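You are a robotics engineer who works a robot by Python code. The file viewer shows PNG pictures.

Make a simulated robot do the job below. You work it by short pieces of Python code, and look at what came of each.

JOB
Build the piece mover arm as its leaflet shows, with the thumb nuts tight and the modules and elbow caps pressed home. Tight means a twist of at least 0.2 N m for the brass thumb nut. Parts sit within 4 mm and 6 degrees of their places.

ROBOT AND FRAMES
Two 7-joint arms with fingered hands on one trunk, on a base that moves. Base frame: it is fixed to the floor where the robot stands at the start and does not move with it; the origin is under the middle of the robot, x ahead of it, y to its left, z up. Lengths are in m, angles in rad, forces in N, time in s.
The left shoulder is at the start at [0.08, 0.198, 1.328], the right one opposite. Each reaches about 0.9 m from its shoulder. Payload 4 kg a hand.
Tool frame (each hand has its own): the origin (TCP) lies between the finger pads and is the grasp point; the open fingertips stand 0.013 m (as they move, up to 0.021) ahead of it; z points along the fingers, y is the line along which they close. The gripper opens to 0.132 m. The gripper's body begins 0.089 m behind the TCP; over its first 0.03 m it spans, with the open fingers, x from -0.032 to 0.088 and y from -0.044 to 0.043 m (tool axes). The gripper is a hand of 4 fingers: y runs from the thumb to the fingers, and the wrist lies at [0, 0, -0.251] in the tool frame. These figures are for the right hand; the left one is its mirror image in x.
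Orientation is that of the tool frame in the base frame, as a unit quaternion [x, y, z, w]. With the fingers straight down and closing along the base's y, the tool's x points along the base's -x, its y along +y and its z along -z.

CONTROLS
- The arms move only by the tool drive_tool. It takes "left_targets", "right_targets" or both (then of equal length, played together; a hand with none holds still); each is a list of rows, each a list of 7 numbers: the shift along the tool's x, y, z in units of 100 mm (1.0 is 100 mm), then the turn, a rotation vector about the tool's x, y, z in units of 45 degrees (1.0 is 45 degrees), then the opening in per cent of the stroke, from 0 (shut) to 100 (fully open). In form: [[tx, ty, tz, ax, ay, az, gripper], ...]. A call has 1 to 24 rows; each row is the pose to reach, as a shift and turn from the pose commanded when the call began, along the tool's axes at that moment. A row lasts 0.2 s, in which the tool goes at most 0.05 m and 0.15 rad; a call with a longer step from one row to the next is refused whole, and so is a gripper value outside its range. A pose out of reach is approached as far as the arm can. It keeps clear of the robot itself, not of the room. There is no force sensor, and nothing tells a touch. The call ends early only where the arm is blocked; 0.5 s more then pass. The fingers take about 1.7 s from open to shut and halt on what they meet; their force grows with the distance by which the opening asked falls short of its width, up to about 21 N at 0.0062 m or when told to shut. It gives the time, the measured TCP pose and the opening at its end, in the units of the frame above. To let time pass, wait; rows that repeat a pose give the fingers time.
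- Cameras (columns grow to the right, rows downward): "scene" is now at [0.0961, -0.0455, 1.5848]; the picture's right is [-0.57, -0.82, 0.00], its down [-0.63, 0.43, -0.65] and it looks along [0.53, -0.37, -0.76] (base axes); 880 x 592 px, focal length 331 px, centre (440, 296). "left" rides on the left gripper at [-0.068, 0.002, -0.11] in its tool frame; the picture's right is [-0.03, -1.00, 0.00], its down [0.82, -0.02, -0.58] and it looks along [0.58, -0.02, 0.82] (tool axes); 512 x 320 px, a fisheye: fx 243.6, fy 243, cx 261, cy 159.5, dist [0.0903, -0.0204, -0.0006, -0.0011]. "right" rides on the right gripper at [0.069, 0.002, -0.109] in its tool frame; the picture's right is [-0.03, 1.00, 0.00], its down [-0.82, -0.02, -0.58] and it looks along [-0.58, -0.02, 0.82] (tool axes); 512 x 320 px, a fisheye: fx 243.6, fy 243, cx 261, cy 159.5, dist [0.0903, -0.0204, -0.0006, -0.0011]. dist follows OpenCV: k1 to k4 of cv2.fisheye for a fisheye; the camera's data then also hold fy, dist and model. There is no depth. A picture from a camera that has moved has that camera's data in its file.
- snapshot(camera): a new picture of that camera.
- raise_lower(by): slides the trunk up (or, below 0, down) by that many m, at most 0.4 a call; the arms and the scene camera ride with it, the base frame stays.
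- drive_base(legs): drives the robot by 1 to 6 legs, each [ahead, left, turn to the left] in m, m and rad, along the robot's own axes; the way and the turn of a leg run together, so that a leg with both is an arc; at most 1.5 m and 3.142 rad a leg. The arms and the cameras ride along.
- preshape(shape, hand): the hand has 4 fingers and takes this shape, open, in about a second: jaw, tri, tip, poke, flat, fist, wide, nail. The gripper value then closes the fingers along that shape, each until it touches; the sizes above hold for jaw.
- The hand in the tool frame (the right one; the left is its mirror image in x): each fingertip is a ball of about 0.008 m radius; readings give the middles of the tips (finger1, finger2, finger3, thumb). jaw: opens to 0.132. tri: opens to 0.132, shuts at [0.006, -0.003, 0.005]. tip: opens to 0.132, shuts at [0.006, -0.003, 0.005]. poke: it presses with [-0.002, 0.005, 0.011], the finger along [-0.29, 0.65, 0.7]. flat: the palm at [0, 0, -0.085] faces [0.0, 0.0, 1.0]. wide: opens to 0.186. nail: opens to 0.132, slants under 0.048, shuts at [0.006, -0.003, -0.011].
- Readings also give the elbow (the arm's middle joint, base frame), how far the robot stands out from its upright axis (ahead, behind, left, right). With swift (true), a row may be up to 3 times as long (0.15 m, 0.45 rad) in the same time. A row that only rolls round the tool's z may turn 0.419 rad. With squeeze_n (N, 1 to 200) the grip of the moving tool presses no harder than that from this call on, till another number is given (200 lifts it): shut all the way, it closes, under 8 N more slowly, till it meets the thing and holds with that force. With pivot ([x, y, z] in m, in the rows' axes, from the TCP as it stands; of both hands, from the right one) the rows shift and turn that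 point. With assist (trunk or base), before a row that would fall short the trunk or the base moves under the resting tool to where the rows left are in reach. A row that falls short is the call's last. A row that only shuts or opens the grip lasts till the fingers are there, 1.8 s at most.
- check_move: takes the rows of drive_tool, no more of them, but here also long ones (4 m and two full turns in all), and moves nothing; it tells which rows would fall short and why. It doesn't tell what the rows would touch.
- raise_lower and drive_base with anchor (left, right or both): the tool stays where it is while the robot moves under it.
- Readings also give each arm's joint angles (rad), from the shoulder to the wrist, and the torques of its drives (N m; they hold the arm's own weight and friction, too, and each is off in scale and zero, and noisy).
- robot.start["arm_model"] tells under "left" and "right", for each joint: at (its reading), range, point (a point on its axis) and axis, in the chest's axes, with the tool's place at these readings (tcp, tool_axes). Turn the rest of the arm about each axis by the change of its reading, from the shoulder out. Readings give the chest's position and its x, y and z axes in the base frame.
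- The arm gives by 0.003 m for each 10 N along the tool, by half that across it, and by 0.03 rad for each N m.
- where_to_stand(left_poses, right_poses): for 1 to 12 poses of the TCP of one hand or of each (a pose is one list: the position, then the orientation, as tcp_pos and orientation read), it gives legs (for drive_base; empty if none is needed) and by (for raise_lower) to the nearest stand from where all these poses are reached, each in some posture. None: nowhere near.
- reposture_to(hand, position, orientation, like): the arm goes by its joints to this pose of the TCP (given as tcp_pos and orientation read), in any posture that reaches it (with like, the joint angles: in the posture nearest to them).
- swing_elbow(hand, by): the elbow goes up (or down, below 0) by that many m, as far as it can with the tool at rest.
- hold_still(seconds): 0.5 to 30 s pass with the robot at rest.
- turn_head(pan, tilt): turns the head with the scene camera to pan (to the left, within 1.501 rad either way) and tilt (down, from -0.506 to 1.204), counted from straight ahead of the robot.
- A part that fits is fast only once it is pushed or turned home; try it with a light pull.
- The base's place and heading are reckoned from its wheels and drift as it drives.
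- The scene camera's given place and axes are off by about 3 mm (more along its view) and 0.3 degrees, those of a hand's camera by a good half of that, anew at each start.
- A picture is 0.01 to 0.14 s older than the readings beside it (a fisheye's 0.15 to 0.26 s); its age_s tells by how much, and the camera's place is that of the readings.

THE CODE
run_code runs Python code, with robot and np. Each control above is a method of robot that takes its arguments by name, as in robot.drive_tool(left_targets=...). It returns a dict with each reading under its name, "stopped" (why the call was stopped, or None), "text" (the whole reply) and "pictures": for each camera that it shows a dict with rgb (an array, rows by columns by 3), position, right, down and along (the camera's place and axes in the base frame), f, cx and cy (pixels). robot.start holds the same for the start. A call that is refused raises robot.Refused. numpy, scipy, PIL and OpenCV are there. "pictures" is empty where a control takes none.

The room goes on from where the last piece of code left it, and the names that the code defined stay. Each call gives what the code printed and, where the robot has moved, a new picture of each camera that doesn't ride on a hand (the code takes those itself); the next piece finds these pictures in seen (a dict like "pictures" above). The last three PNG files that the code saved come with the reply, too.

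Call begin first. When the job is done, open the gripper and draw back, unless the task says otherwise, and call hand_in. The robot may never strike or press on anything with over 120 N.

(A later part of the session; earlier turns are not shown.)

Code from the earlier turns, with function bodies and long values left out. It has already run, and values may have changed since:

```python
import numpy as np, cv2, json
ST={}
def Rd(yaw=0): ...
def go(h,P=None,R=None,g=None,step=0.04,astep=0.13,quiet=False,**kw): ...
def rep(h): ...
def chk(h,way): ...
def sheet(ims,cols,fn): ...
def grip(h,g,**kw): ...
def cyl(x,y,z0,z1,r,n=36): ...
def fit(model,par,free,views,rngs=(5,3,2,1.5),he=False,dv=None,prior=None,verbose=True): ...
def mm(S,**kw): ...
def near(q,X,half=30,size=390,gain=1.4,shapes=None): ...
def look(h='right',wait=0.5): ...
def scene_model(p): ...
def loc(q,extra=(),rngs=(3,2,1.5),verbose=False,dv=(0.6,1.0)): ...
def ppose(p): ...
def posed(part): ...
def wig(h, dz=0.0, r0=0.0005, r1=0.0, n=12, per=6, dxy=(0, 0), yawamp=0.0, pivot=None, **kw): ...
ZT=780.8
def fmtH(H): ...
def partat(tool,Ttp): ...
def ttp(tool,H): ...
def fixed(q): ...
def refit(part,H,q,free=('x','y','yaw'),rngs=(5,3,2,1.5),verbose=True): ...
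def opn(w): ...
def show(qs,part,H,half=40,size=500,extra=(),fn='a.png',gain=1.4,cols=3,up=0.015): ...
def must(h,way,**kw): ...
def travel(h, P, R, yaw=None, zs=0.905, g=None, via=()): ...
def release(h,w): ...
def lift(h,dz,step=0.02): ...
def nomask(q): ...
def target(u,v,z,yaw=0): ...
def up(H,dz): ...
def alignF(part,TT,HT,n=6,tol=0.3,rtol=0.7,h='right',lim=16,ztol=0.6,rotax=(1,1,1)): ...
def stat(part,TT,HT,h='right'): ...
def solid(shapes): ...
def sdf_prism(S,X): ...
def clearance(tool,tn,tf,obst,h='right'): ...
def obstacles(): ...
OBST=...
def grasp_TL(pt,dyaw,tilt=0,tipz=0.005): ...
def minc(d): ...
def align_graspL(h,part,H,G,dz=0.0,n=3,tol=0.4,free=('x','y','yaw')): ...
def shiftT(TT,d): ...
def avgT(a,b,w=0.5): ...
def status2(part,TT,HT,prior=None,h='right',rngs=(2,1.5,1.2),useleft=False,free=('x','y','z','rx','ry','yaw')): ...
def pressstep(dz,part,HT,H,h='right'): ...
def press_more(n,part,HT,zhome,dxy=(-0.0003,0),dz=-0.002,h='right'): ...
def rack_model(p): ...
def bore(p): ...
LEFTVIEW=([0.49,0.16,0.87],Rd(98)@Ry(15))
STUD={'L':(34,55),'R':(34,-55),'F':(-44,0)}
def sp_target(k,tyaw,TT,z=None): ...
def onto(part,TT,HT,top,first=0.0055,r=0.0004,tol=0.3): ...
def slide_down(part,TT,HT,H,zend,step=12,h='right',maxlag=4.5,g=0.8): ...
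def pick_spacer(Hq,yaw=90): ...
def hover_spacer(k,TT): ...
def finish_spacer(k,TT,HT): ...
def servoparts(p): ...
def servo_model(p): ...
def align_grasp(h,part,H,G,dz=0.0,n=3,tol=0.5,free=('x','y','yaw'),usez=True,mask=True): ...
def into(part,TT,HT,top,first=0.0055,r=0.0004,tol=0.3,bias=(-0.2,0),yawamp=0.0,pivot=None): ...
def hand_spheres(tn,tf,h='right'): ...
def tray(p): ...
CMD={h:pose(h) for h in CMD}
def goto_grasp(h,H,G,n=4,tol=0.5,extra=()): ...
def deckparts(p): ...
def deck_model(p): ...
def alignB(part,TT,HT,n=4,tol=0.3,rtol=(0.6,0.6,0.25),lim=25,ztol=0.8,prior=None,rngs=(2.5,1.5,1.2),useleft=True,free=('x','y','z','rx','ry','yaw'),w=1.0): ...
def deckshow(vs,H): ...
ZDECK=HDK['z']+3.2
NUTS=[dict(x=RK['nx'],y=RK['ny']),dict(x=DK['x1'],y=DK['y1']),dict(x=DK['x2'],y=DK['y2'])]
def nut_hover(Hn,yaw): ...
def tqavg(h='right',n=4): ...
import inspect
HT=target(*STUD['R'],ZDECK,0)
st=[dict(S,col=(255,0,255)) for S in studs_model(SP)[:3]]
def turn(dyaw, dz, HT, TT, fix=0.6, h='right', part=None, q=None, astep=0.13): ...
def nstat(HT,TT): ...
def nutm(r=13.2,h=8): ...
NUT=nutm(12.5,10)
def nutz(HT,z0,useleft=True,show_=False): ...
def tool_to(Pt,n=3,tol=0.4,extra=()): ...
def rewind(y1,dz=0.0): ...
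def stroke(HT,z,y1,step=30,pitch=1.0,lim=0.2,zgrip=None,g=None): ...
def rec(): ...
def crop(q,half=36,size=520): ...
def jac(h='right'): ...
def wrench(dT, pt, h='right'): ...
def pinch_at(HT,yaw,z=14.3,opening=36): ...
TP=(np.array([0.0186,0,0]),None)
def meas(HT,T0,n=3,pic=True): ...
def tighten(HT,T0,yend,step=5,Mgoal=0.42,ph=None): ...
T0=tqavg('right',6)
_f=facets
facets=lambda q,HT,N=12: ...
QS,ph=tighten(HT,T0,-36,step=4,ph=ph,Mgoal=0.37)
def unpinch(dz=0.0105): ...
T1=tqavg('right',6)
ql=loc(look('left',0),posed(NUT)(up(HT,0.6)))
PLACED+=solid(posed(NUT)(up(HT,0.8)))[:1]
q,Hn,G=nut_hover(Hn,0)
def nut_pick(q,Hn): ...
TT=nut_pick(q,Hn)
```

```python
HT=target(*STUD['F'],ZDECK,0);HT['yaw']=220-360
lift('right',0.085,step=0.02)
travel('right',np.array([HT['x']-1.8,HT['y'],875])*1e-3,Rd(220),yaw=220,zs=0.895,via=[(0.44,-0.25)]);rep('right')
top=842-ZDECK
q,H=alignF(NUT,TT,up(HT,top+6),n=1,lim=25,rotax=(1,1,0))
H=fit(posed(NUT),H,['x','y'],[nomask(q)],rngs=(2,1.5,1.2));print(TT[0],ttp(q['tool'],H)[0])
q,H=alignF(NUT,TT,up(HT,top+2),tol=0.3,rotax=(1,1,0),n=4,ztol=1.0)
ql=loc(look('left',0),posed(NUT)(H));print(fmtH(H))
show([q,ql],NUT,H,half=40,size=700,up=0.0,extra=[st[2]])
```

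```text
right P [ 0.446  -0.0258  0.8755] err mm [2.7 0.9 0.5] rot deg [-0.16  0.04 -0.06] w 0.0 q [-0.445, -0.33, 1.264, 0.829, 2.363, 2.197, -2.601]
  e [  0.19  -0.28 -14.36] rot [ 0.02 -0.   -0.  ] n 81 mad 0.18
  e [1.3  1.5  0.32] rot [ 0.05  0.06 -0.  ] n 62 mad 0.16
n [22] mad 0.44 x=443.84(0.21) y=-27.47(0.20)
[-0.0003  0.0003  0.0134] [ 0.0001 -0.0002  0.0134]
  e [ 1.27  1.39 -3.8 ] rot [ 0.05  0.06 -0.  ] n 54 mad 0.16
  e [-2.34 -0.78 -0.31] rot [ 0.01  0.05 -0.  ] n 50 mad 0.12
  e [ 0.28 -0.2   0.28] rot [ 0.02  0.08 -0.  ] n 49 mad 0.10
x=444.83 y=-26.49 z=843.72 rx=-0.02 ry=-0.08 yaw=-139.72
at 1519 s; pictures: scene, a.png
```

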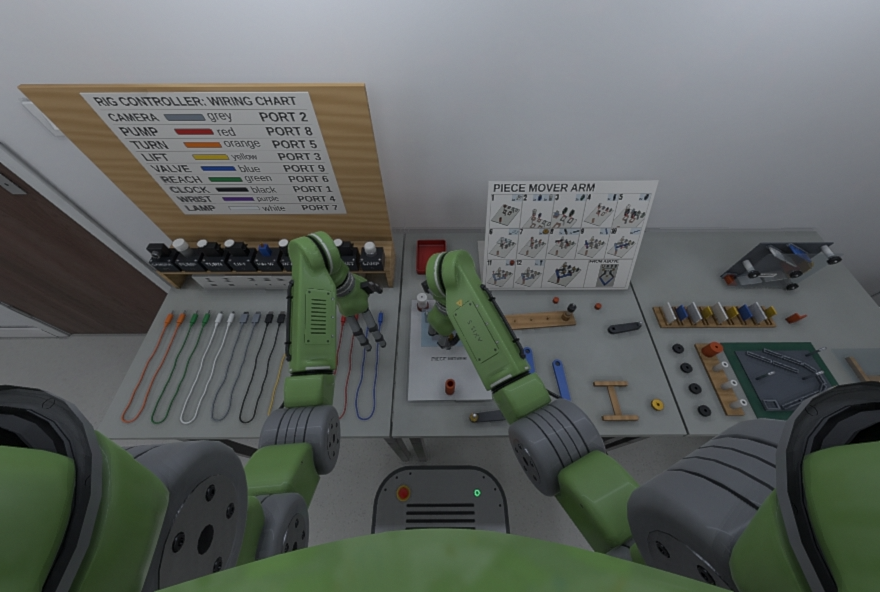

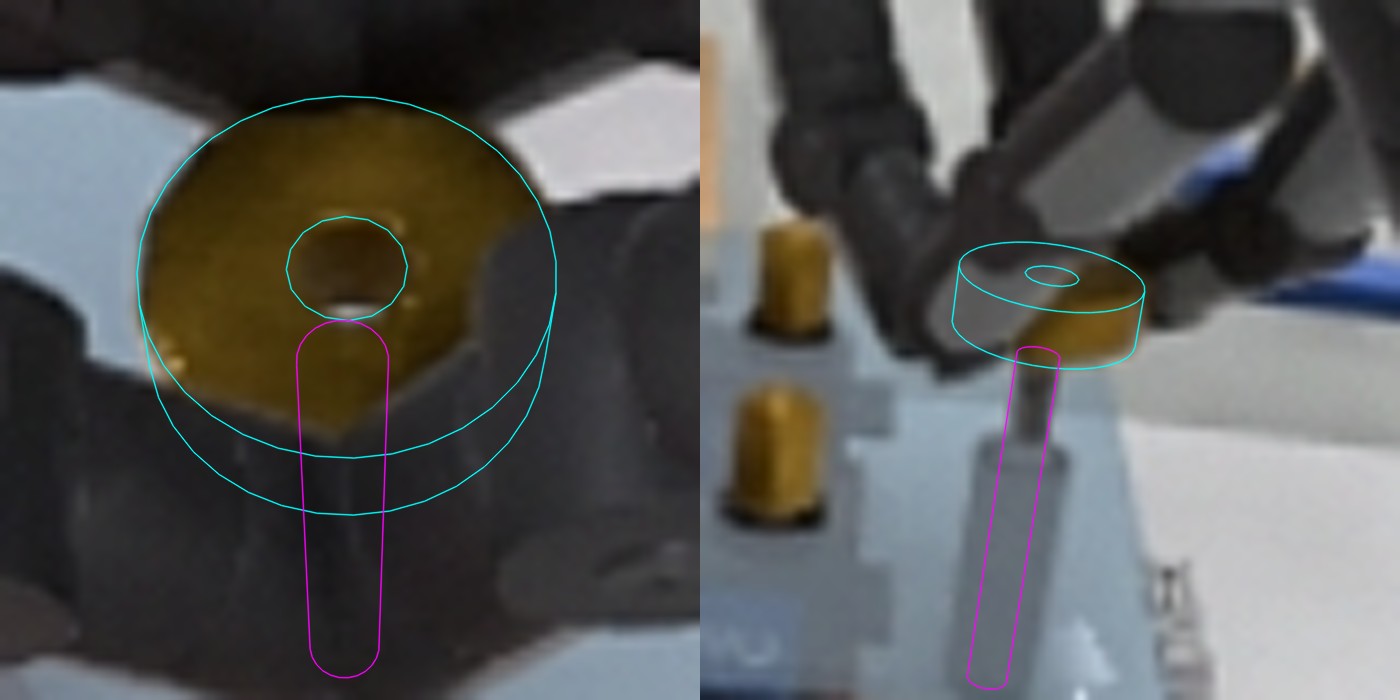

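```python
TT=(np.array([0.0001,-0.0002,0.0134]),TT[1])
q,H=alignF(NUT,TT,up(HT,top+2),tol=0.3,rotax=(1,1,0),n=3,ztol=1.0)
print('free',ST['right_joint torques'],np.round((q['tool'][0]-CMD['right'][0])*1000,2));lag0=(q['tool'][0][2]-CMD['right'][0][2])*1000
wig('right',-0.0055,0.0004,0.0004,n=18);q,H=stat(NUT,TT,HT);qs=[q];Hs=[H]
if (q['tool'][0][2]-CMD['right'][0][2])*1000-lag0<1.0:
    for k in range(3):
        wig('right',-0.0015,0.0002,0.0002,n=6,per=4,dxy=(0.7e-3*(HT['x']-H['x']),0.7e-3*(HT['y']-H['y'])));q,H=stat(NUT,TT,HT)
        if (q['tool'][0][2]-CMD['right'][0][2])*1000-lag0>1.0: break
ql=loc(look('left',0),posed(NUT)(H));print(fmtH(H))
show([q,ql],NUT,H,half=40,size=700,up=0.0,extra=[st[2]])
```

```text
e [ 0.28 -0.82  0.32] rot [ 0.02  0.08 -0.  ] n 50 mad 0.07
  e [ 0.2  -0.25 -0.29] rot [ 0.04  0.02 -0.  ] n 50 mad 0.09
free [-0.97, 8.94, 12.01, 6.74, -0.05, 0.17, 0.05] [ 2.34  0.04 -0.07]
rel x=0.34 y=-0.17 z=8.91 rx=-0.04 ry=-0.07 yaw=0.26 tool-cmd [ 2.86 -0.38  0.43] tq [9.0, 11.49, 6.5] w 0.0
rel x=-0.05 y=0.56 z=7.30 rx=-0.06 ry=-0.04 yaw=0.31 tool-cmd [2.72 0.24 0.31] tq [9.63, 12.08, 6.22] w 0.0
rel x=-0.64 y=0.32 z=5.74 rx=-0.04 ry=-0.07 yaw=0.27 tool-cmd [2.08 0.38 0.25] tq [8.72, 11.94, 6.34] w 0.0
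rel x=-0.15 y=-0.16 z=3.90 rx=-0.00 ry=-0.07 yaw=0.26 tool-cmd [ 2.12  0.12 -0.09] tq [10.12, 12.29, 6.8] w 0.0
x=444.96 y=-26.86 z=834.27 rx=-0.00 ry=-0.07 yaw=-139.74
at 1532 s; pictures: scene, a.png
```

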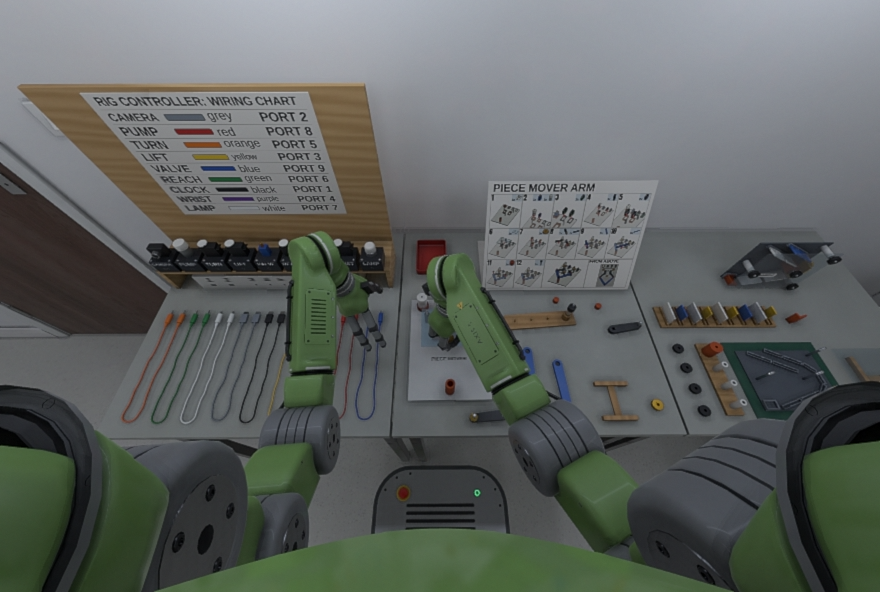

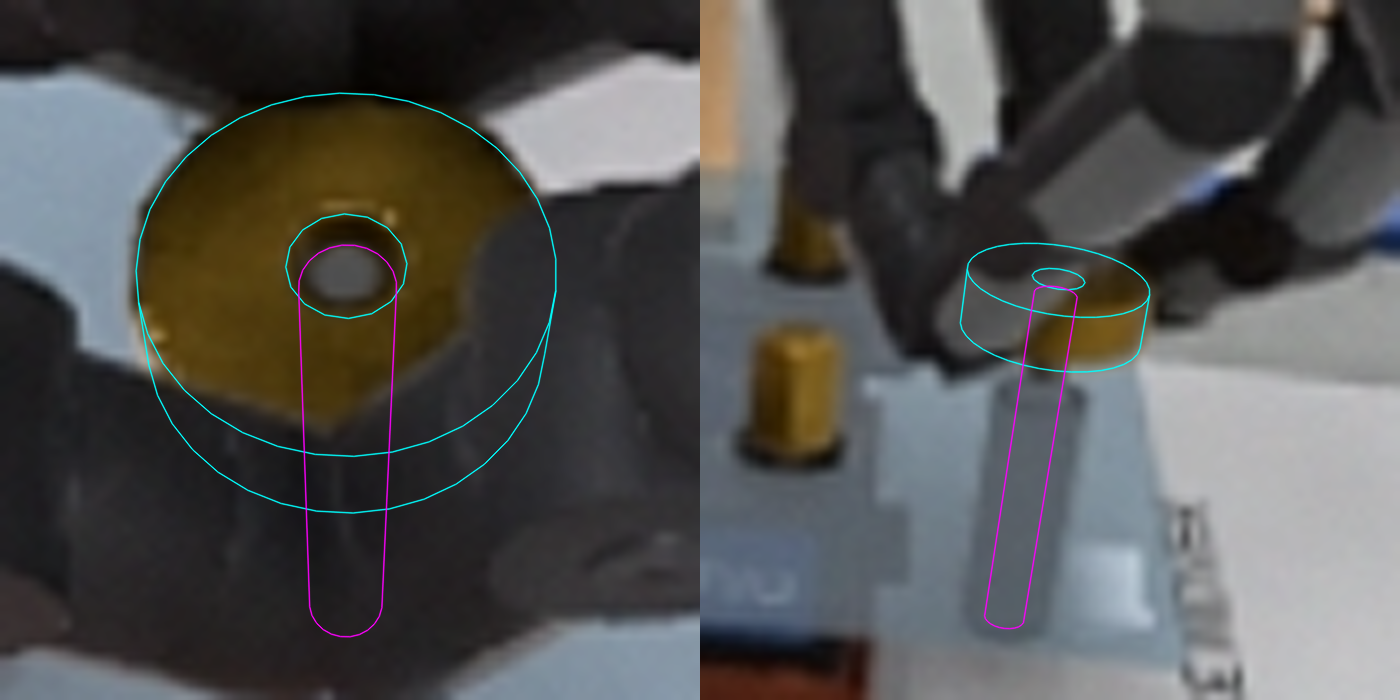

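```python
wig('right',-0.001,0.0002,0.0002,n=4,per=4);q,H=nstat(HT,TT)
for k in range(5):
    turn(-53,-0.2,HT,TT,q=q);q,H=nstat(HT,TT)
release('right',16);go('right',CMD['right'][0]+[0,0,0.012],step=0.004,quiet=True)
z,qa=nutz(HT,4.2,show_=True)
```

```text
yaw 220 lagyaw 0.3 rel [ 0.22 -0.47  3.6 ] tilt [ 0.  -0.1] tool-cmd [ 2.5  -0.19  0.62] tq [ 9.62 11.75  6.52  0.07] w 0.0
yaw 167 lagyaw 0.2 rel [-0.74  0.43  2.69] tilt [-0.2  0. ] tool-cmd [ 1.69  0.48 -0.1 ] tq [ 9.76 11.46  6.58  0.09] w 0.0
yaw 114 lagyaw 0.1 rel [0.55 0.43 3.29] tilt [-0.2 -0. ] tool-cmd [2.53 0.72 0.7 ] tq [ 9.98 11.26  6.48  0.06] w 0.0
yaw 61 lagyaw 0.2 rel [ 0.47 -0.26  2.78] tilt [-0.3  0.1] tool-cmd [2.79 0.31 0.39] tq [8.21 9.71 5.52 0.02] w 0.0
yaw 8 lagyaw 0.0 rel [ 0.53 -0.62  2.16] tilt [-0.1 -0.1] tool-cmd [ 3.08 -0.25 -0.03] tq [ 9.93 10.49  6.26  0.06] w 0.0
yaw -45 lagyaw 0.2 rel [-0.36 -0.62  2.24] tilt [ 0.  -0.3] tool-cmd [ 2.46 -0.64  0.25] tq [9.36 9.42 5.74 0.1 ] w 0.0
nut z over deck 3.90 [44, 12]
at 1555 s; pictures: scene, a.png
```

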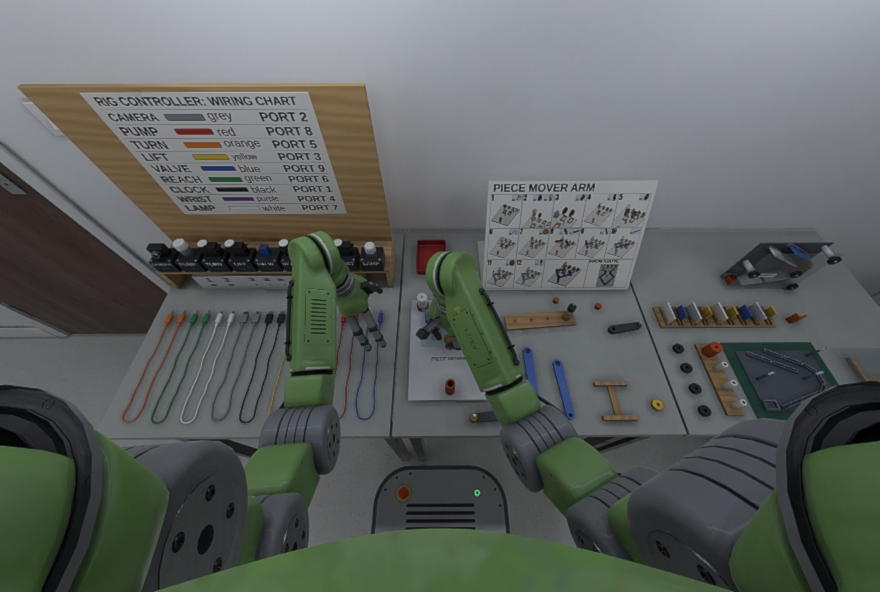

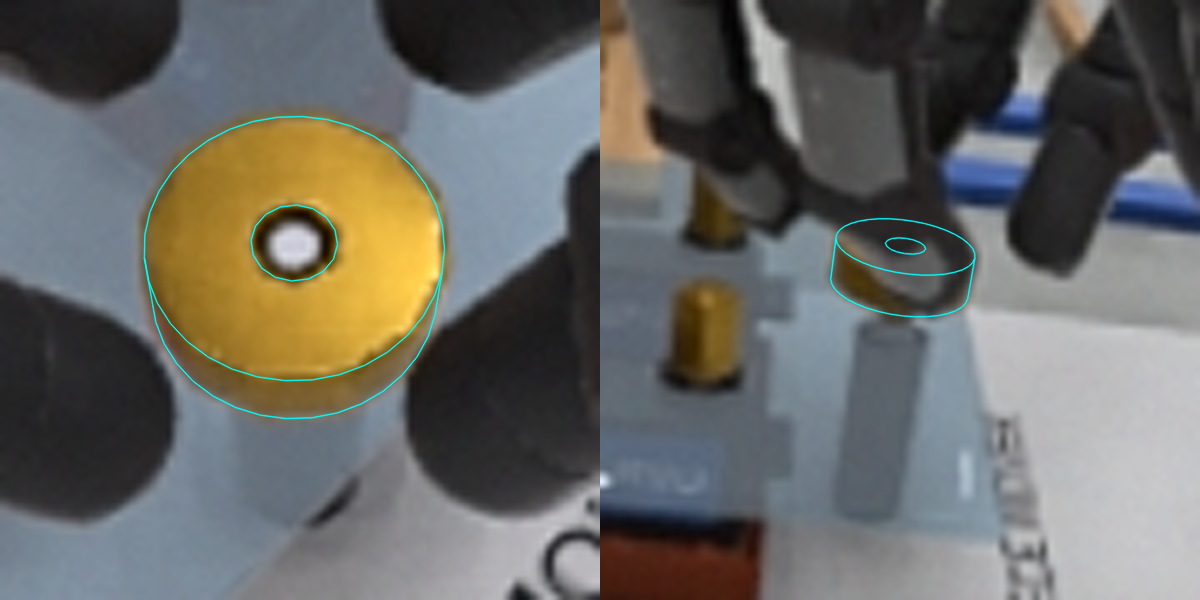

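```python
def cycle(HT,z,y0,y1,step=27,opening=16,up_=0.012,lim=0.17):
    rewind(y0)
    zt=max(ZDECK+z+13.5,ZDECK+15.3);ex=posed(NUT)(up(HT,z))
    q=loc(look(),ex);e=np.array([HT['x'],HT['y'],zt])*1e-3-q['tool'][0]
    if np.abs(e[:2]).max()>0.004: raise RuntimeError('far')
    go('right',CMD['right'][0]+[e[0],e[1],0],step=0.005,quiet=True)
    go('right',CMD['right'][0]+[-0.0005,0,e[2]+0.001],step=0.005,quiet=True)
    t=stroke(HT,z,y1,step=step,lim=lim,zgrip=zt)
    release('right',opening);go('right',CMD['right'][0]+[0,0,up_],step=0.004,quiet=True)
    z,qa=nutz(HT,max(z-0.7,0.7),show_=True,useleft=False);return z,t,qa
for k in range(3):
    z,t,qa=cycle(HT,z,220,-45)
    if t: break
```

```text
tool e [0.46 0.6  0.36]
  free 0.04 yaw -45 [0.02, -0.02, 0.0, -0.04, 0.02, 0.06, -0.01, -0.01, -0.01, -0.02] w 0.0001
nut z over deck 3.28 [44]
  tool e [-0.76  0.59  0.6 ]
  free 0.07 yaw -45 [0.01, 0.08, 0.04, 0.07, 0.05, -0.02, 0.02, -0.03, 0.13, -0.01] w 0.0
nut z over deck 2.80 [44]
  tool e [-0.63 -0.33 -0.18]
  free 0.03 yaw -45 [-0.06, 0.0, 0.04, -0.03, -0.01, -0.01, 0.02, -0.01, -0.05, 0.04] w 0.0
nut z over deck 1.45 [43]
at 1639 s; pictures: scene, a.png
```

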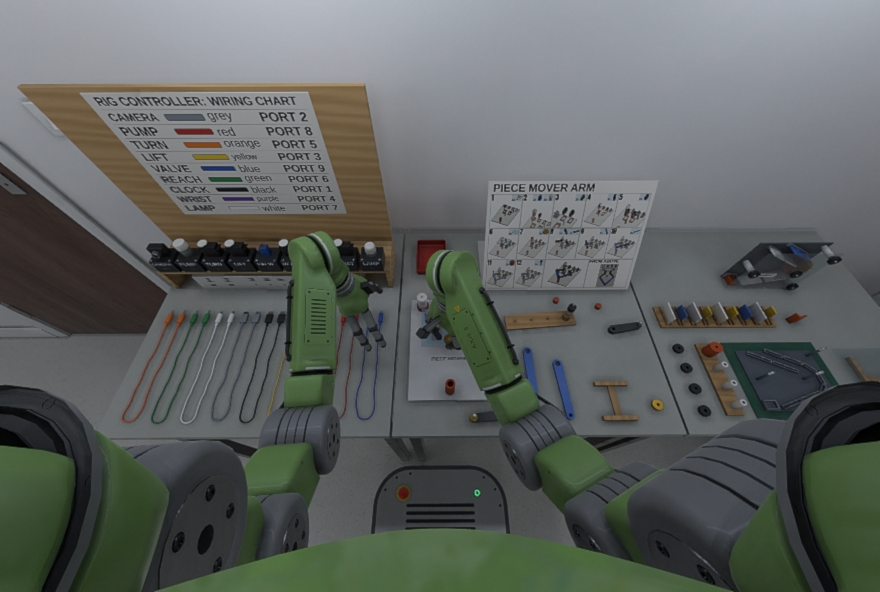

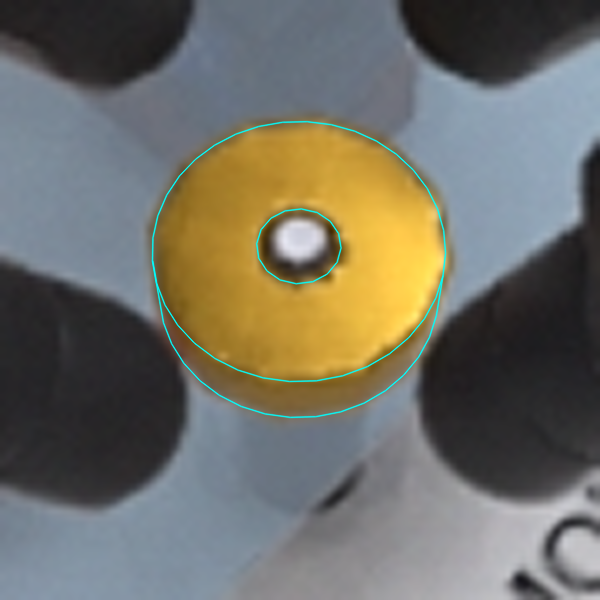

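```python
print(_f(qa,HT,z=z))
for k in range(2):
    z,t,qa=cycle(HT,z,220,-45);print(_f(qa,HT,z=z))
    if t: break
```

```text
{12: (0.104, 7.5), 'each': [5.7, 9.4]}
  tool e [0.03 0.04 0.13]
  free 0.04 yaw -45 [0.09, 0.02, -0.02, -0.03, 0.02, 0.04, 0.0, 0.01, 0.0, 0.06] w 0.0
nut z over deck 0.83 [39]
{12: (0.129, 21.8), 'each': [22.2, 21.3]}
  tool e [-0.75  0.27 -0.26]
  free 0.04 yaw -23 [0.05, -0.01, 0.07, 0.1, 0.03, 0.12, 0.14, 0.09, 0.22, 'avg 0.26'] w 0.0
nut z over deck 0.23 [31]
{12: (0.075, 16.3), 'each': [17.3, 14.4]}
at 1695 s; pictures: scene, a.png
```

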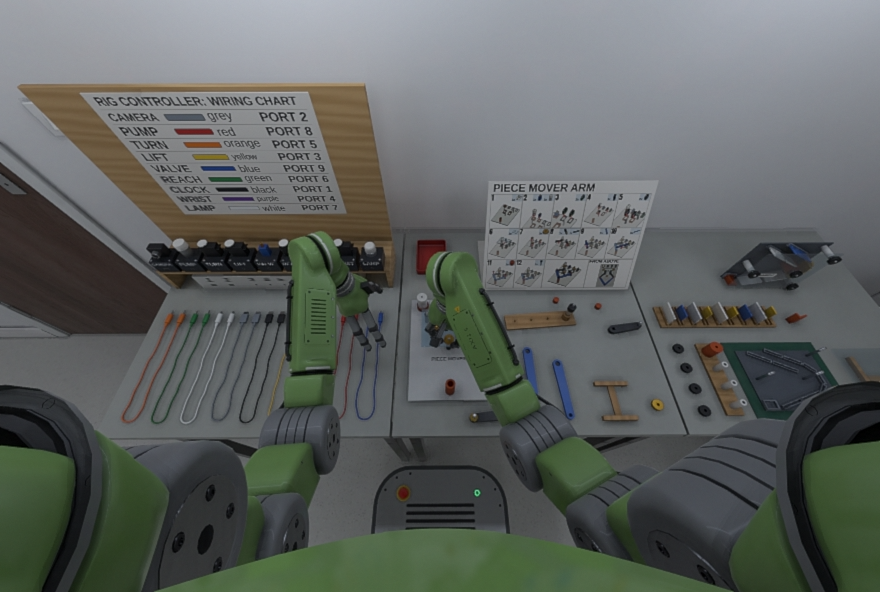

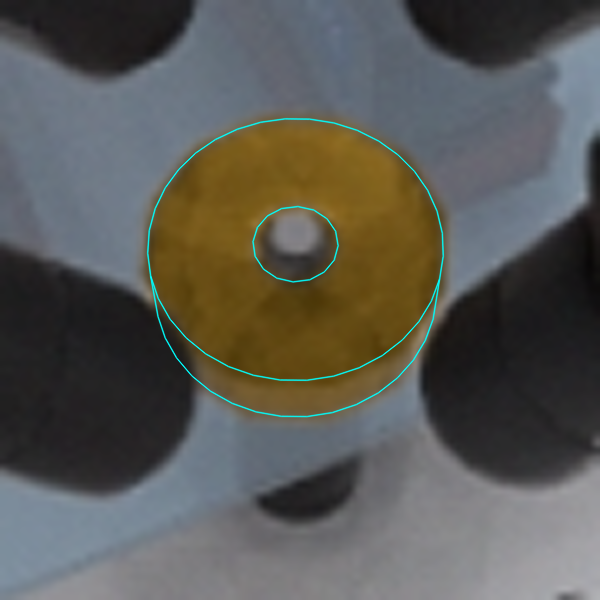

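```python
go('right',CMD['right'][0]+[0,0,0.014],step=0.007,quiet=True)
def rim(HT,y0,y1,Mgoal=0.37,opening=30,press=5):
    q=pinch_at(HT,y0,z=19.6,opening=opening);T0=tqavg('right',6);print(np.round(T0,2));ph=facets(q,HT)[12][1];print(ph)
    grip('right',0,squeeze_n=200);M,q=meas(HT,T0)
    for k in range(press):
        go('right',CMD['right'][0]+[-0.0004,0,-0.002],step=0.002,quiet=True)
        if k%2==0 or k==press-1:
            M,q=meas(HT,T0,n=2)
            if q['tool'][0][2]*1000<ZDECK+16: print('slid down');return T0,ph,k+1
    QS,ph=tighten(HT,T0,y1,step=5,ph=ph,Mgoal=Mgoal)
    sheet([near(q,ppose(HT)[0]+[0,0,0.008],half=50,size=390).rotate(180) for q in QS[-8:]],4,'a.png');return T0,ph,press
T0,ph,npress=rim(HT,200,125)
```

```text
tool e [ 1.23 -0.29  0.53]
  tool e [-0.62 -0.1   0.33]
[-1.03  8.12 11.25  6.5  -0.1   0.17  0.05]
16.8
yaw 200 F [-1.8  2.2 -4. ] Mz -0.039 t7 -0.012 w 0.0114 stud in tool [16.9 -1.8 21.4] lag -0.1 tips [[18.2, 11.4, 3.8], [18.6, -12.1, 2.7]]
yaw 200 F [-3.   1.8 -6.5] Mz -0.073 t7 0.022 w 0.0114 stud in tool [17.1 -1.7 21. ] lag -0.0 tips [[18.0, 12.5, 4.5], [18.6, -12.1, 2.7]]
yaw 200 F [ -1.9   3.6 -14.8] Mz -0.089 t7 0.012 w 0.0114 stud in tool [17.1 -1.7 20.9] lag -0.2 tips [[18.0, 12.5, 4.5], [18.6, -12.1, 2.7]]
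yaw 200 F [  0.4   4.5 -21.3] Mz -0.090 t7 0.012 w 0.0117 stud in tool [16.9 -1.2 20.6] lag -0.1 tips [[18.0, 12.5, 4.5], [18.6, -12.1, 2.7]]
yaw 195 F [ -0.9   4.8 -21.1] Mz -0.257 t7 0.167 w 0.0116 stud in tool [16.4 -1.  20.4] lag 0.4 tips [[18.0, 12.5, 4.5], [17.7, -12.9, 3.7]]
     nut turned 2.0 of 5 (amp 0.08)
yaw 190 F [ -0.1   5.2 -21.1] Mz -0.282 t7 0.184 w 0.0123 stud in tool [15.9 -0.8 20.9] lag 0.5 tips [[17.9, 14.3, 3.7], [17.1, -12.5, 3.0]]
     nut turned 1.8 of 5 (amp 0.09)
yaw 185 F [ -0.4   5.3 -21.5] Mz -0.332 t7 0.232 w 0.0123 stud in tool [16.5 -0.7 20.3] lag 0.5 tips [[17.9, 14.3, 3.7], [17.1, -12.5, 3.0]]
     nut turned 3.7 of 5 (amp 0.09)
yaw 180 F [  0.4   4.7 -21. ] Mz -0.332 t7 0.244 w 0.0123 stud in tool [16.2 -0.9 20.5] lag 0.0 tips [[17.9, 14.3, 3.7], [17.4, -13.1, 2.9]]
     nut turned 6.4 of 5 (amp 0.09)
yaw 175 F [  0.    6.2 -21.3] Mz -0.354 t7 0.237 w 0.0123 stud in tool [15.9 -0.7 20.9] lag 0.2 tips [[17.9, 14.3, 3.7], [17.0, -12.3, 3.4]]
     nut turned 5.2 of 5 (amp 0.12)
yaw 170 F [ -0.2   6.7 -21.2] Mz -0.339 t7 0.217 w 0.0124 stud in tool [15.6 -0.5 20.8] lag 0.2 tips [[17.9, 14.3, 3.7], [17.0, -12.3, 3.4]]
     nut turned 3.7 of 5 (amp 0.09)
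yaw 165 F [  0.1   6.7 -21.4] Mz -0.399 t7 0.279 w 0.0119 stud in tool [16.  -0.4 20.5] lag 0.3 tips [[17.9, 14.3, 3.7], [17.0, -12.3, 3.4]]
     nut turned 1.5 of 5 (amp 0.06)
at 1741 s; pictures: scene, a.png
```

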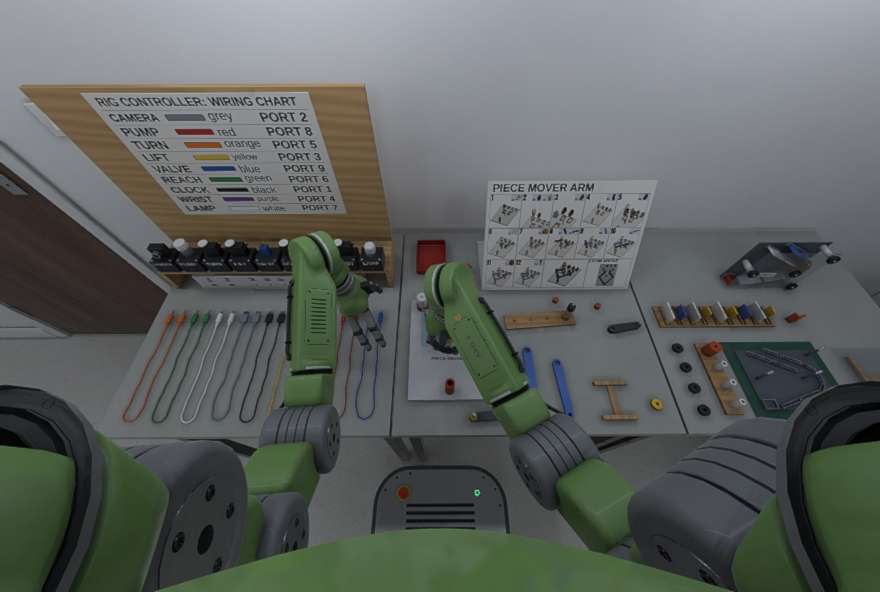

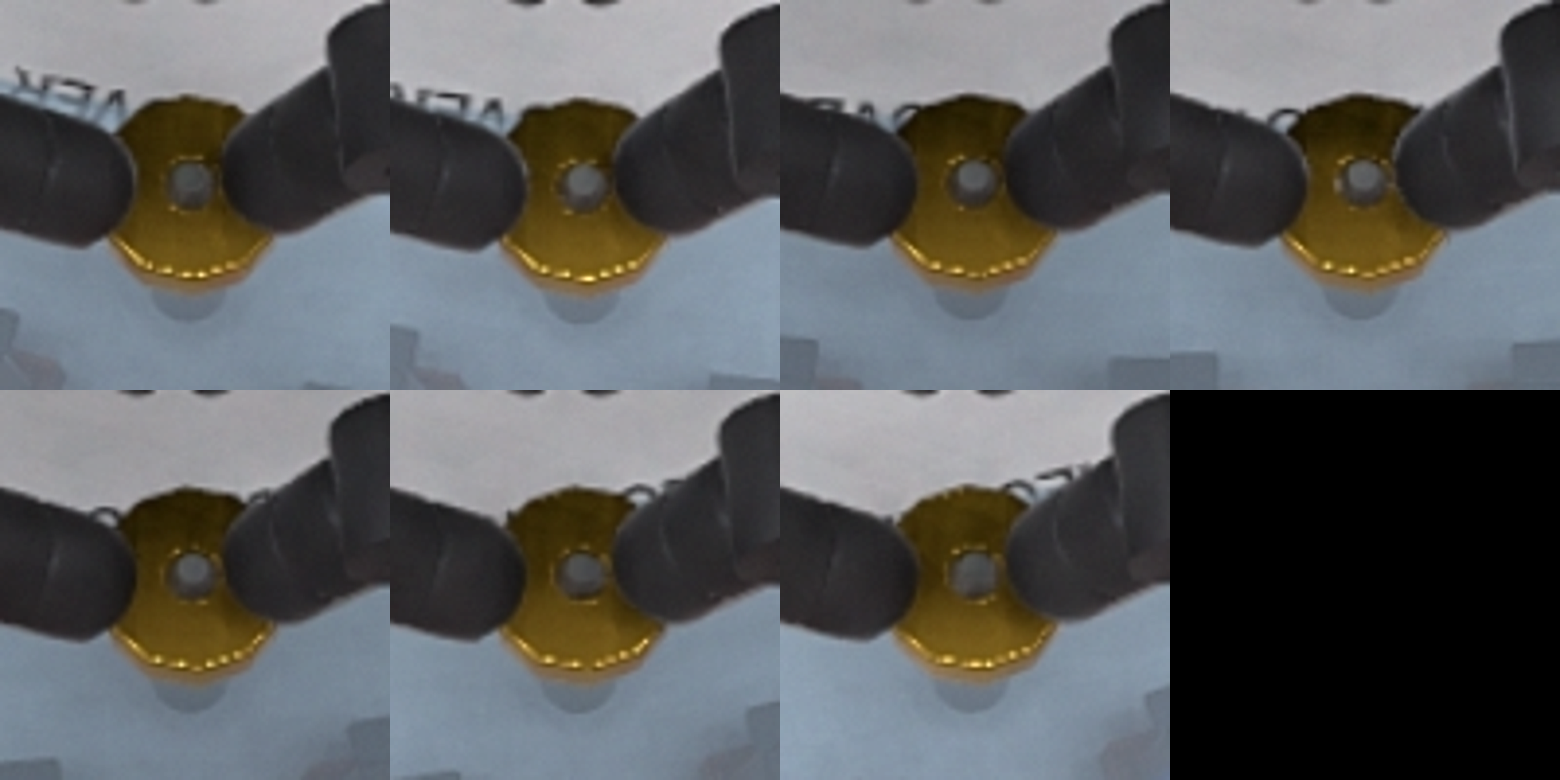

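```python
QS,ph=tighten(HT,T0,157,step=4,ph=ph,Mgoal=0.42)
unpinch(0.0098)
T1=tqavg('right',4);print(np.round(T1-T0,2));q=loc(look(),posed(NUT)(up(HT,0.6)));print(_f(q,HT),q['d'],q['n'],q['mad'])
z,qa=nutz(HT,0.6,show_=True)
OBST['nutF']=mm(cyl(HT['x'],HT['y'],ZDECK,ZDECK+10.7,12.6));PLACED+=solid(posed(NUT)(up(HT,0.8)))[:1]
```

```text
yaw 161 F [ -1.4   5.7 -19.6] Mz -0.369 t7 0.279 w 0.0119 stud in tool [16.2 -0.5 20.5] lag 0.2 tips [[17.9, 14.0, 3.0], [17.0, -12.3, 3.4]]
     nut turned 5.2 of 4 (amp 0.08)
yaw 157 F [ -1.6   6.6 -19.9] Mz -0.367 t7 0.267 w 0.0119 stud in tool [15.8 -0.5 20.4] lag 0.5 tips [[18.5, 13.7, 3.9], [17.0, -12.3, 3.4]]
     nut turned 2.7 of 4 (amp 0.04)
[ 0.16  0.47 -0.12 -0.03 -0.   -0.02 -0.01]
{12: (0.104, 13.0), 'each': [13.0, 12.9]} [0.1672 0.0062 0.0908 0.0194 0.1192 0.0063] 48 0.14165868065687556
nut z over deck 0.51 [29, 13]
at 1753 s; pictures: scene, a.png
```

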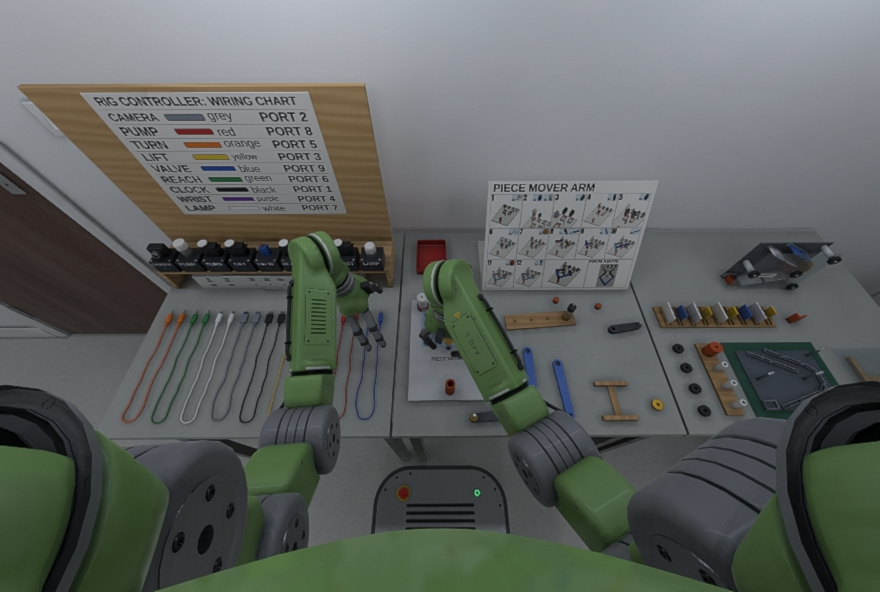

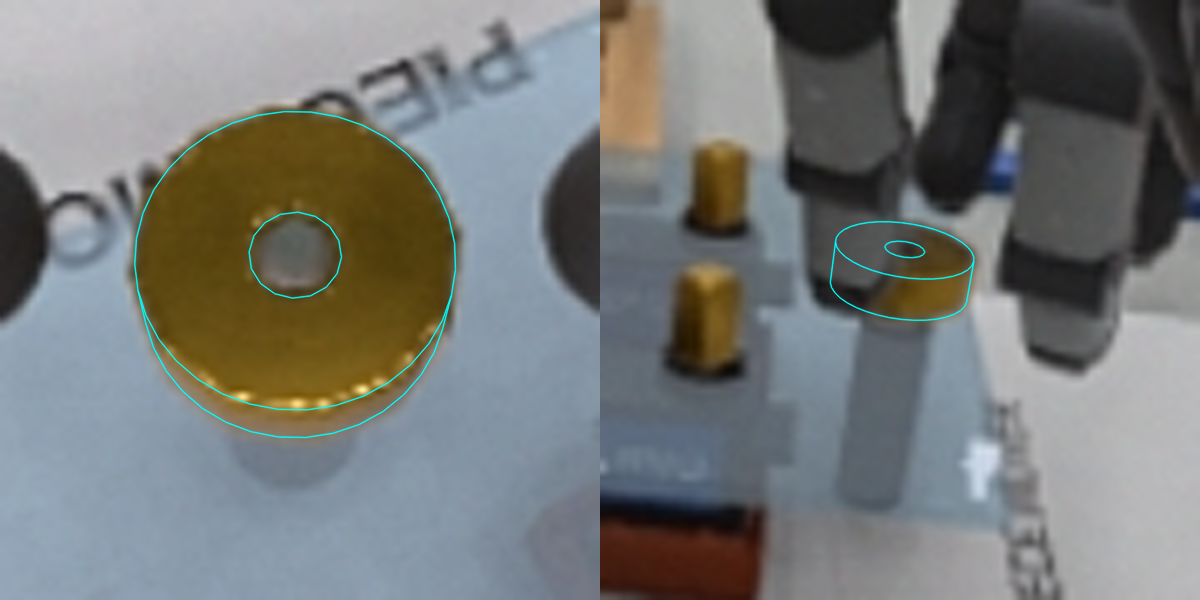

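```python
lift('right',0.045)
must('left',[(np.array([0.50,0.205,0.872]),LEFTVIEW[1],None)])
Hn=dict(x=NUTS[2][0] if not isinstance(NUTS[2],dict) else NUTS[2]['x'],y=NUTS[2][1] if not isinstance(NUTS[2],dict) else NUTS[2]['y'],z=ZT,rx=0,ry=0,yaw=0);print(Hn)
q,Hn,G=nut_hover(Hn,20)
show([q],NUT,Hn,half=90,size=700,up=0.005)
```

```text
{'x': np.float64(296.9430867112529), 'y': np.float64(-514.5286148582929), 'z': 780.8, 'rx': 0, 'ry': 0, 'yaw': 0}
[ 0.2969 -0.5145  0.7942] {'table': 0.4, 'armP': 157.9, 'rack': 225.4, 'toolpin': 238.9}
n [42] mad 0.17 x=297.72(0.15) y=-514.53(0.12)
  align [ 297.51 -514.5     0.  ] n 35 e [-2.06  0.28  1.51] rot [-0.2   0.11  0.27]
  align [ 297.78 -514.06    0.  ] n 35 e [-1.94 -0.07  1.66] rot [-0.2   0.11  0.27]
  align [ 298.11 -515.06    0.  ] n 39 e [-0.3   0.4  -0.48] rot [-0.24  0.17  0.26]
at 1770 s; pictures: scene, a.png
```

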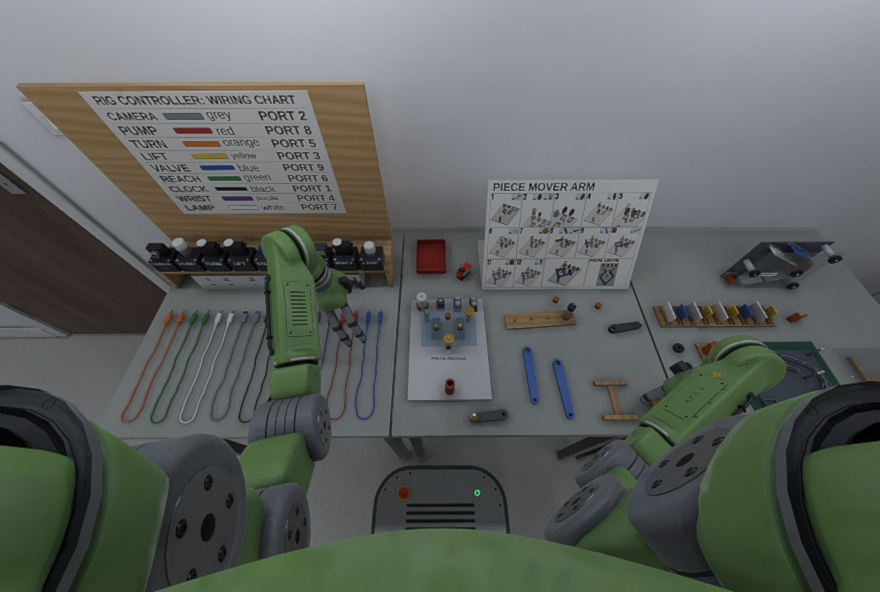

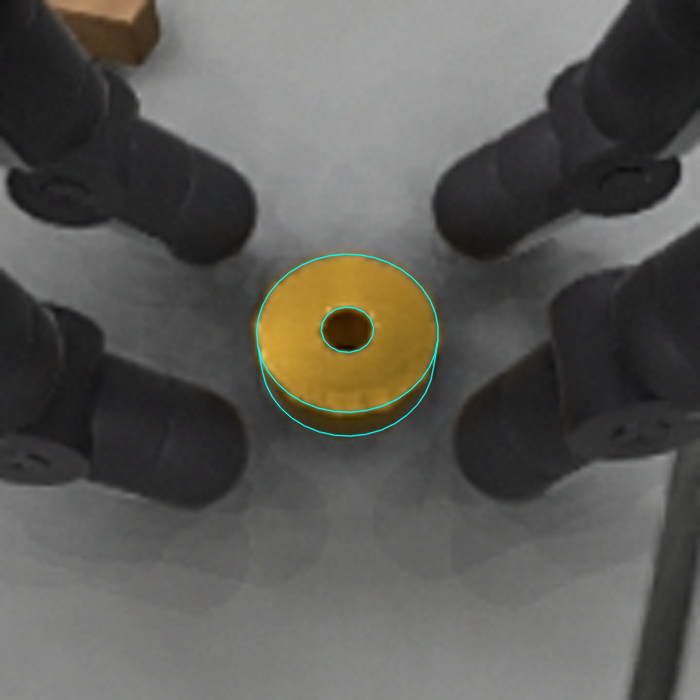

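```python
TT=nut_pick(q,Hn)
```

```text
n [44] mad 0.54 x=296.94(0.16) y=-514.26(0.13)
[ 0.2964 -0.5145  0.7948] [-0.0005  0.0001  0.014 ]
n [35] mad 0.28 x=297.36(0.16) y=-514.37(0.14)
[-0.0006  0.0002  0.0135] [[19.1, 3.2, 3.2], [-18.3, 3.1, 4.3], [-17.7, -3.4, 4.4], [18.8, -3.1, 4.3]]
n [35] mad 0.42 x=298.57(0.18) y=-514.18(0.13)
[-0.0006  0.0002  0.0135]
at 1775 s; pictures: scene, a.png
```

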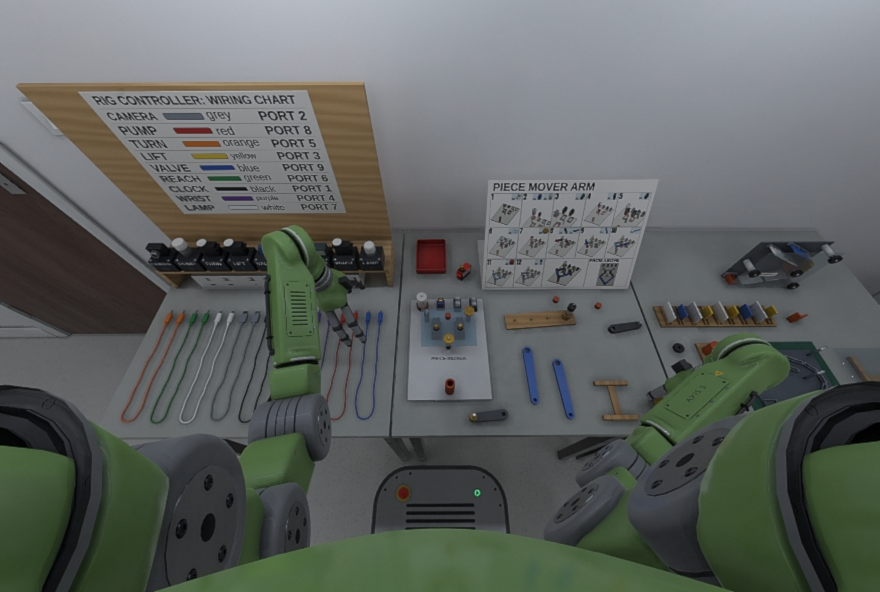

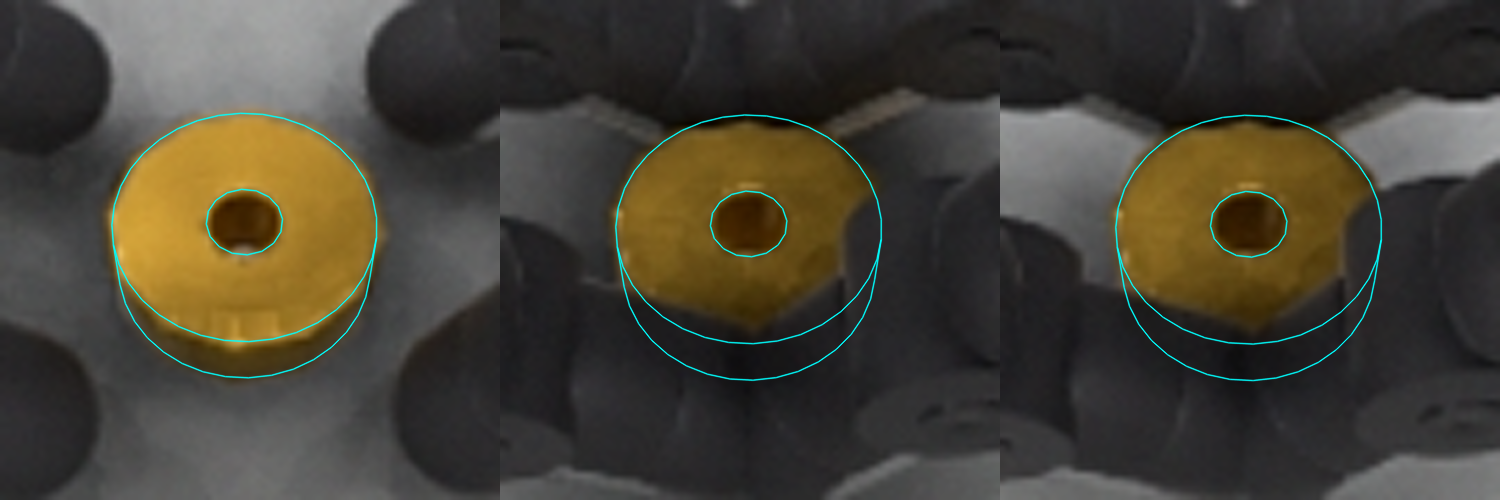

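```python
HT=target(*STUD['L'],ZDECK,0);HT['yaw']=197-360
lift('right',0.085,step=0.02)
travel('right',np.array([HT['x']-1.8,HT['y'],878])*1e-3,Rd(197),yaw=197,zs=0.897,via=[(0.44,-0.25)]);rep('right')
P=CMD['right'][0];print(chk('right',[(P-[0,0,0.03],Rd(y),None) for y in (197,130,60,0,-75)]))
q,H=alignF(NUT,TT,up(HT,top+6),n=1,lim=25,rotax=(1,1,0))
H=fit(posed(NUT),H,['x','y'],[nomask(q)],rngs=(2,1.5,1.2));T2=ttp(q['tool'],H);print(TT[0],T2[0]);TT=(0.3*TT[0]+0.7*T2[0],TT[1])
q,H=alignF(NUT,TT,up(HT,top+2),tol=0.3,rotax=(1,1,0),n=4,ztol=1.0)
ql=loc(look('left',0),posed(NUT)(H));print(fmtH(H))
show([q,ql],NUT,H,half=45,size=700,up=0.0,extra=[st[0]])
```

```text
right P [0.5246 0.0271 0.8752] err mm [ 3.7 -1.8 -2.8] rot deg [-0.04 -0.25 -0.1 ] w 0.0 q [-0.475, 0.187, 0.853, 0.702, 2.391, 2.154, -2.142]
right hand would fall short: row 7, 8, 9 (row 7: joint 4, 7 at its end (1 is at the shoulder); short by 0.001 m and 1.745 rad; another posture of the arm reaches the last pose; with assist the robot looks for a place from which the rows are in reach)
right fingertips at the last pose, as now bent (base frame): [[0.81, -0.301, 0.844], [0.807, -0.337, 0.843], [0.801, -0.336, 0.843], [0.804, -0.299, 0.843]]
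  e [ -0.21   0.71 -14.63] rot [-0.35  0.41  0.  ] n 246 mad 0.11
  e [-1.54  0.51 -1.14] rot [-0.31  0.41  0.  ] n 243 mad 0.10
n [20] mad 0.44 x=524.88(0.27) y=28.75(0.20)
[-0.0006  0.0002  0.0135] [ 0.0001 -0.      0.0135]
  e [-1.97  0.21 -5.14] rot [-0.31  0.41  0.  ] n 247 mad 0.11
  e [-0.33  0.29 -0.39] rot [-0.31  0.39  0.  ] n 244 mad 0.11
  e [-0.3  -0.36  0.28] rot [-0.3   0.45  0.  ] n 244 mad 0.10
  e [ 0.28 -0.11 -0.21] rot [-0.24  0.45  0.  ] n 249 mad 0.11
x=522.44 y=28.96 z=844.21 rx=0.16 ry=-0.48 yaw=177.20
at 1795 s; pictures: scene, a.png
```

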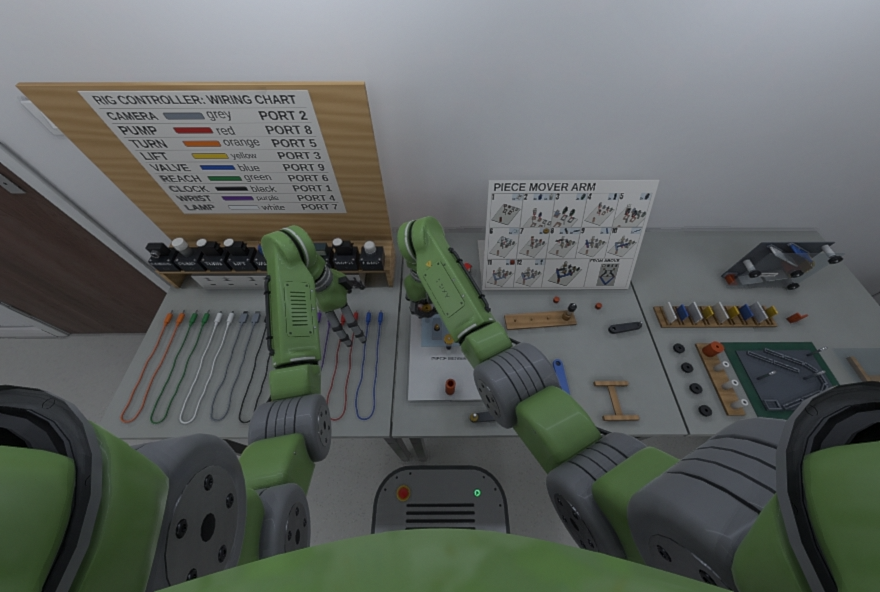

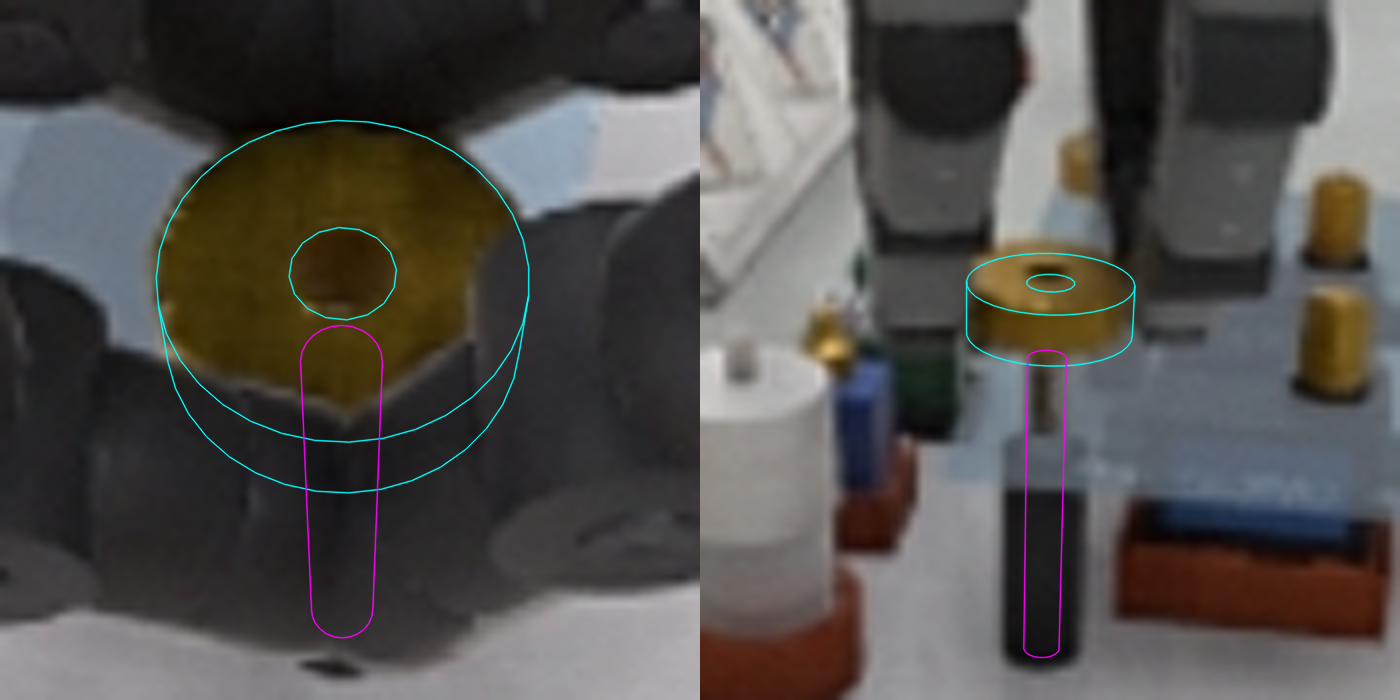

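```python
print('free',ST['right_joint torques'],np.round((q['tool'][0]-CMD['right'][0])*1000,2));lag0=(q['tool'][0][2]-CMD['right'][0][2])*1000
wig('right',-0.006,0.0004,0.0004,n=18,dxy=(-0.0002,0));q,H=stat(NUT,TT,HT)
if (q['tool'][0][2]-CMD['right'][0][2])*1000-lag0<1.0:
    for k in range(3):
        wig('right',-0.0015,0.0002,0.0002,n=6,per=4,dxy=(0.7e-3*(HT['x']-H['x']),0.7e-3*(HT['y']-H['y'])));q,H=stat(NUT,TT,HT)
        if (q['tool'][0][2]-CMD['right'][0][2])*1000-lag0>1.0: break
ql=loc(look('left',0),posed(NUT)(H));print(fmtH(H))
show([q,ql],NUT,H,half=45,size=700,up=0.0,extra=[st[0]])
```

```text
free [-1.03, 14.03, 12.07, 6.58, -0.11, 0.16, 0.09] [ 3.98 -0.42 -1.42]
rel x=-0.22 y=0.57 z=8.26 rx=0.21 ry=-0.40 yaw=-19.79 tool-cmd [ 4.25  0.03 -0.99] tq [14.61, 12.08, 6.57] w 0.0
rel x=-1.16 y=-0.15 z=6.80 rx=0.26 ry=-0.43 yaw=-19.80 tool-cmd [ 3.15 -0.31 -0.96] tq [14.23, 12.15, 6.35] w 0.0
rel x=-0.01 y=-0.74 z=5.06 rx=0.22 ry=-0.37 yaw=-19.80 tool-cmd [ 3.5  -0.99 -1.2 ] tq [14.4, 12.23, 6.32] w 0.0
rel x=-0.29 y=-0.24 z=4.06 rx=0.21 ry=-0.35 yaw=-19.82 tool-cmd [ 3.22 -1.01 -0.7 ] tq [15.0, 12.75, 7.08] w 0.0
x=522.43 y=28.61 z=834.42 rx=0.21 ry=-0.35 yaw=177.18
at 1806 s; pictures: scene, a.png
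```

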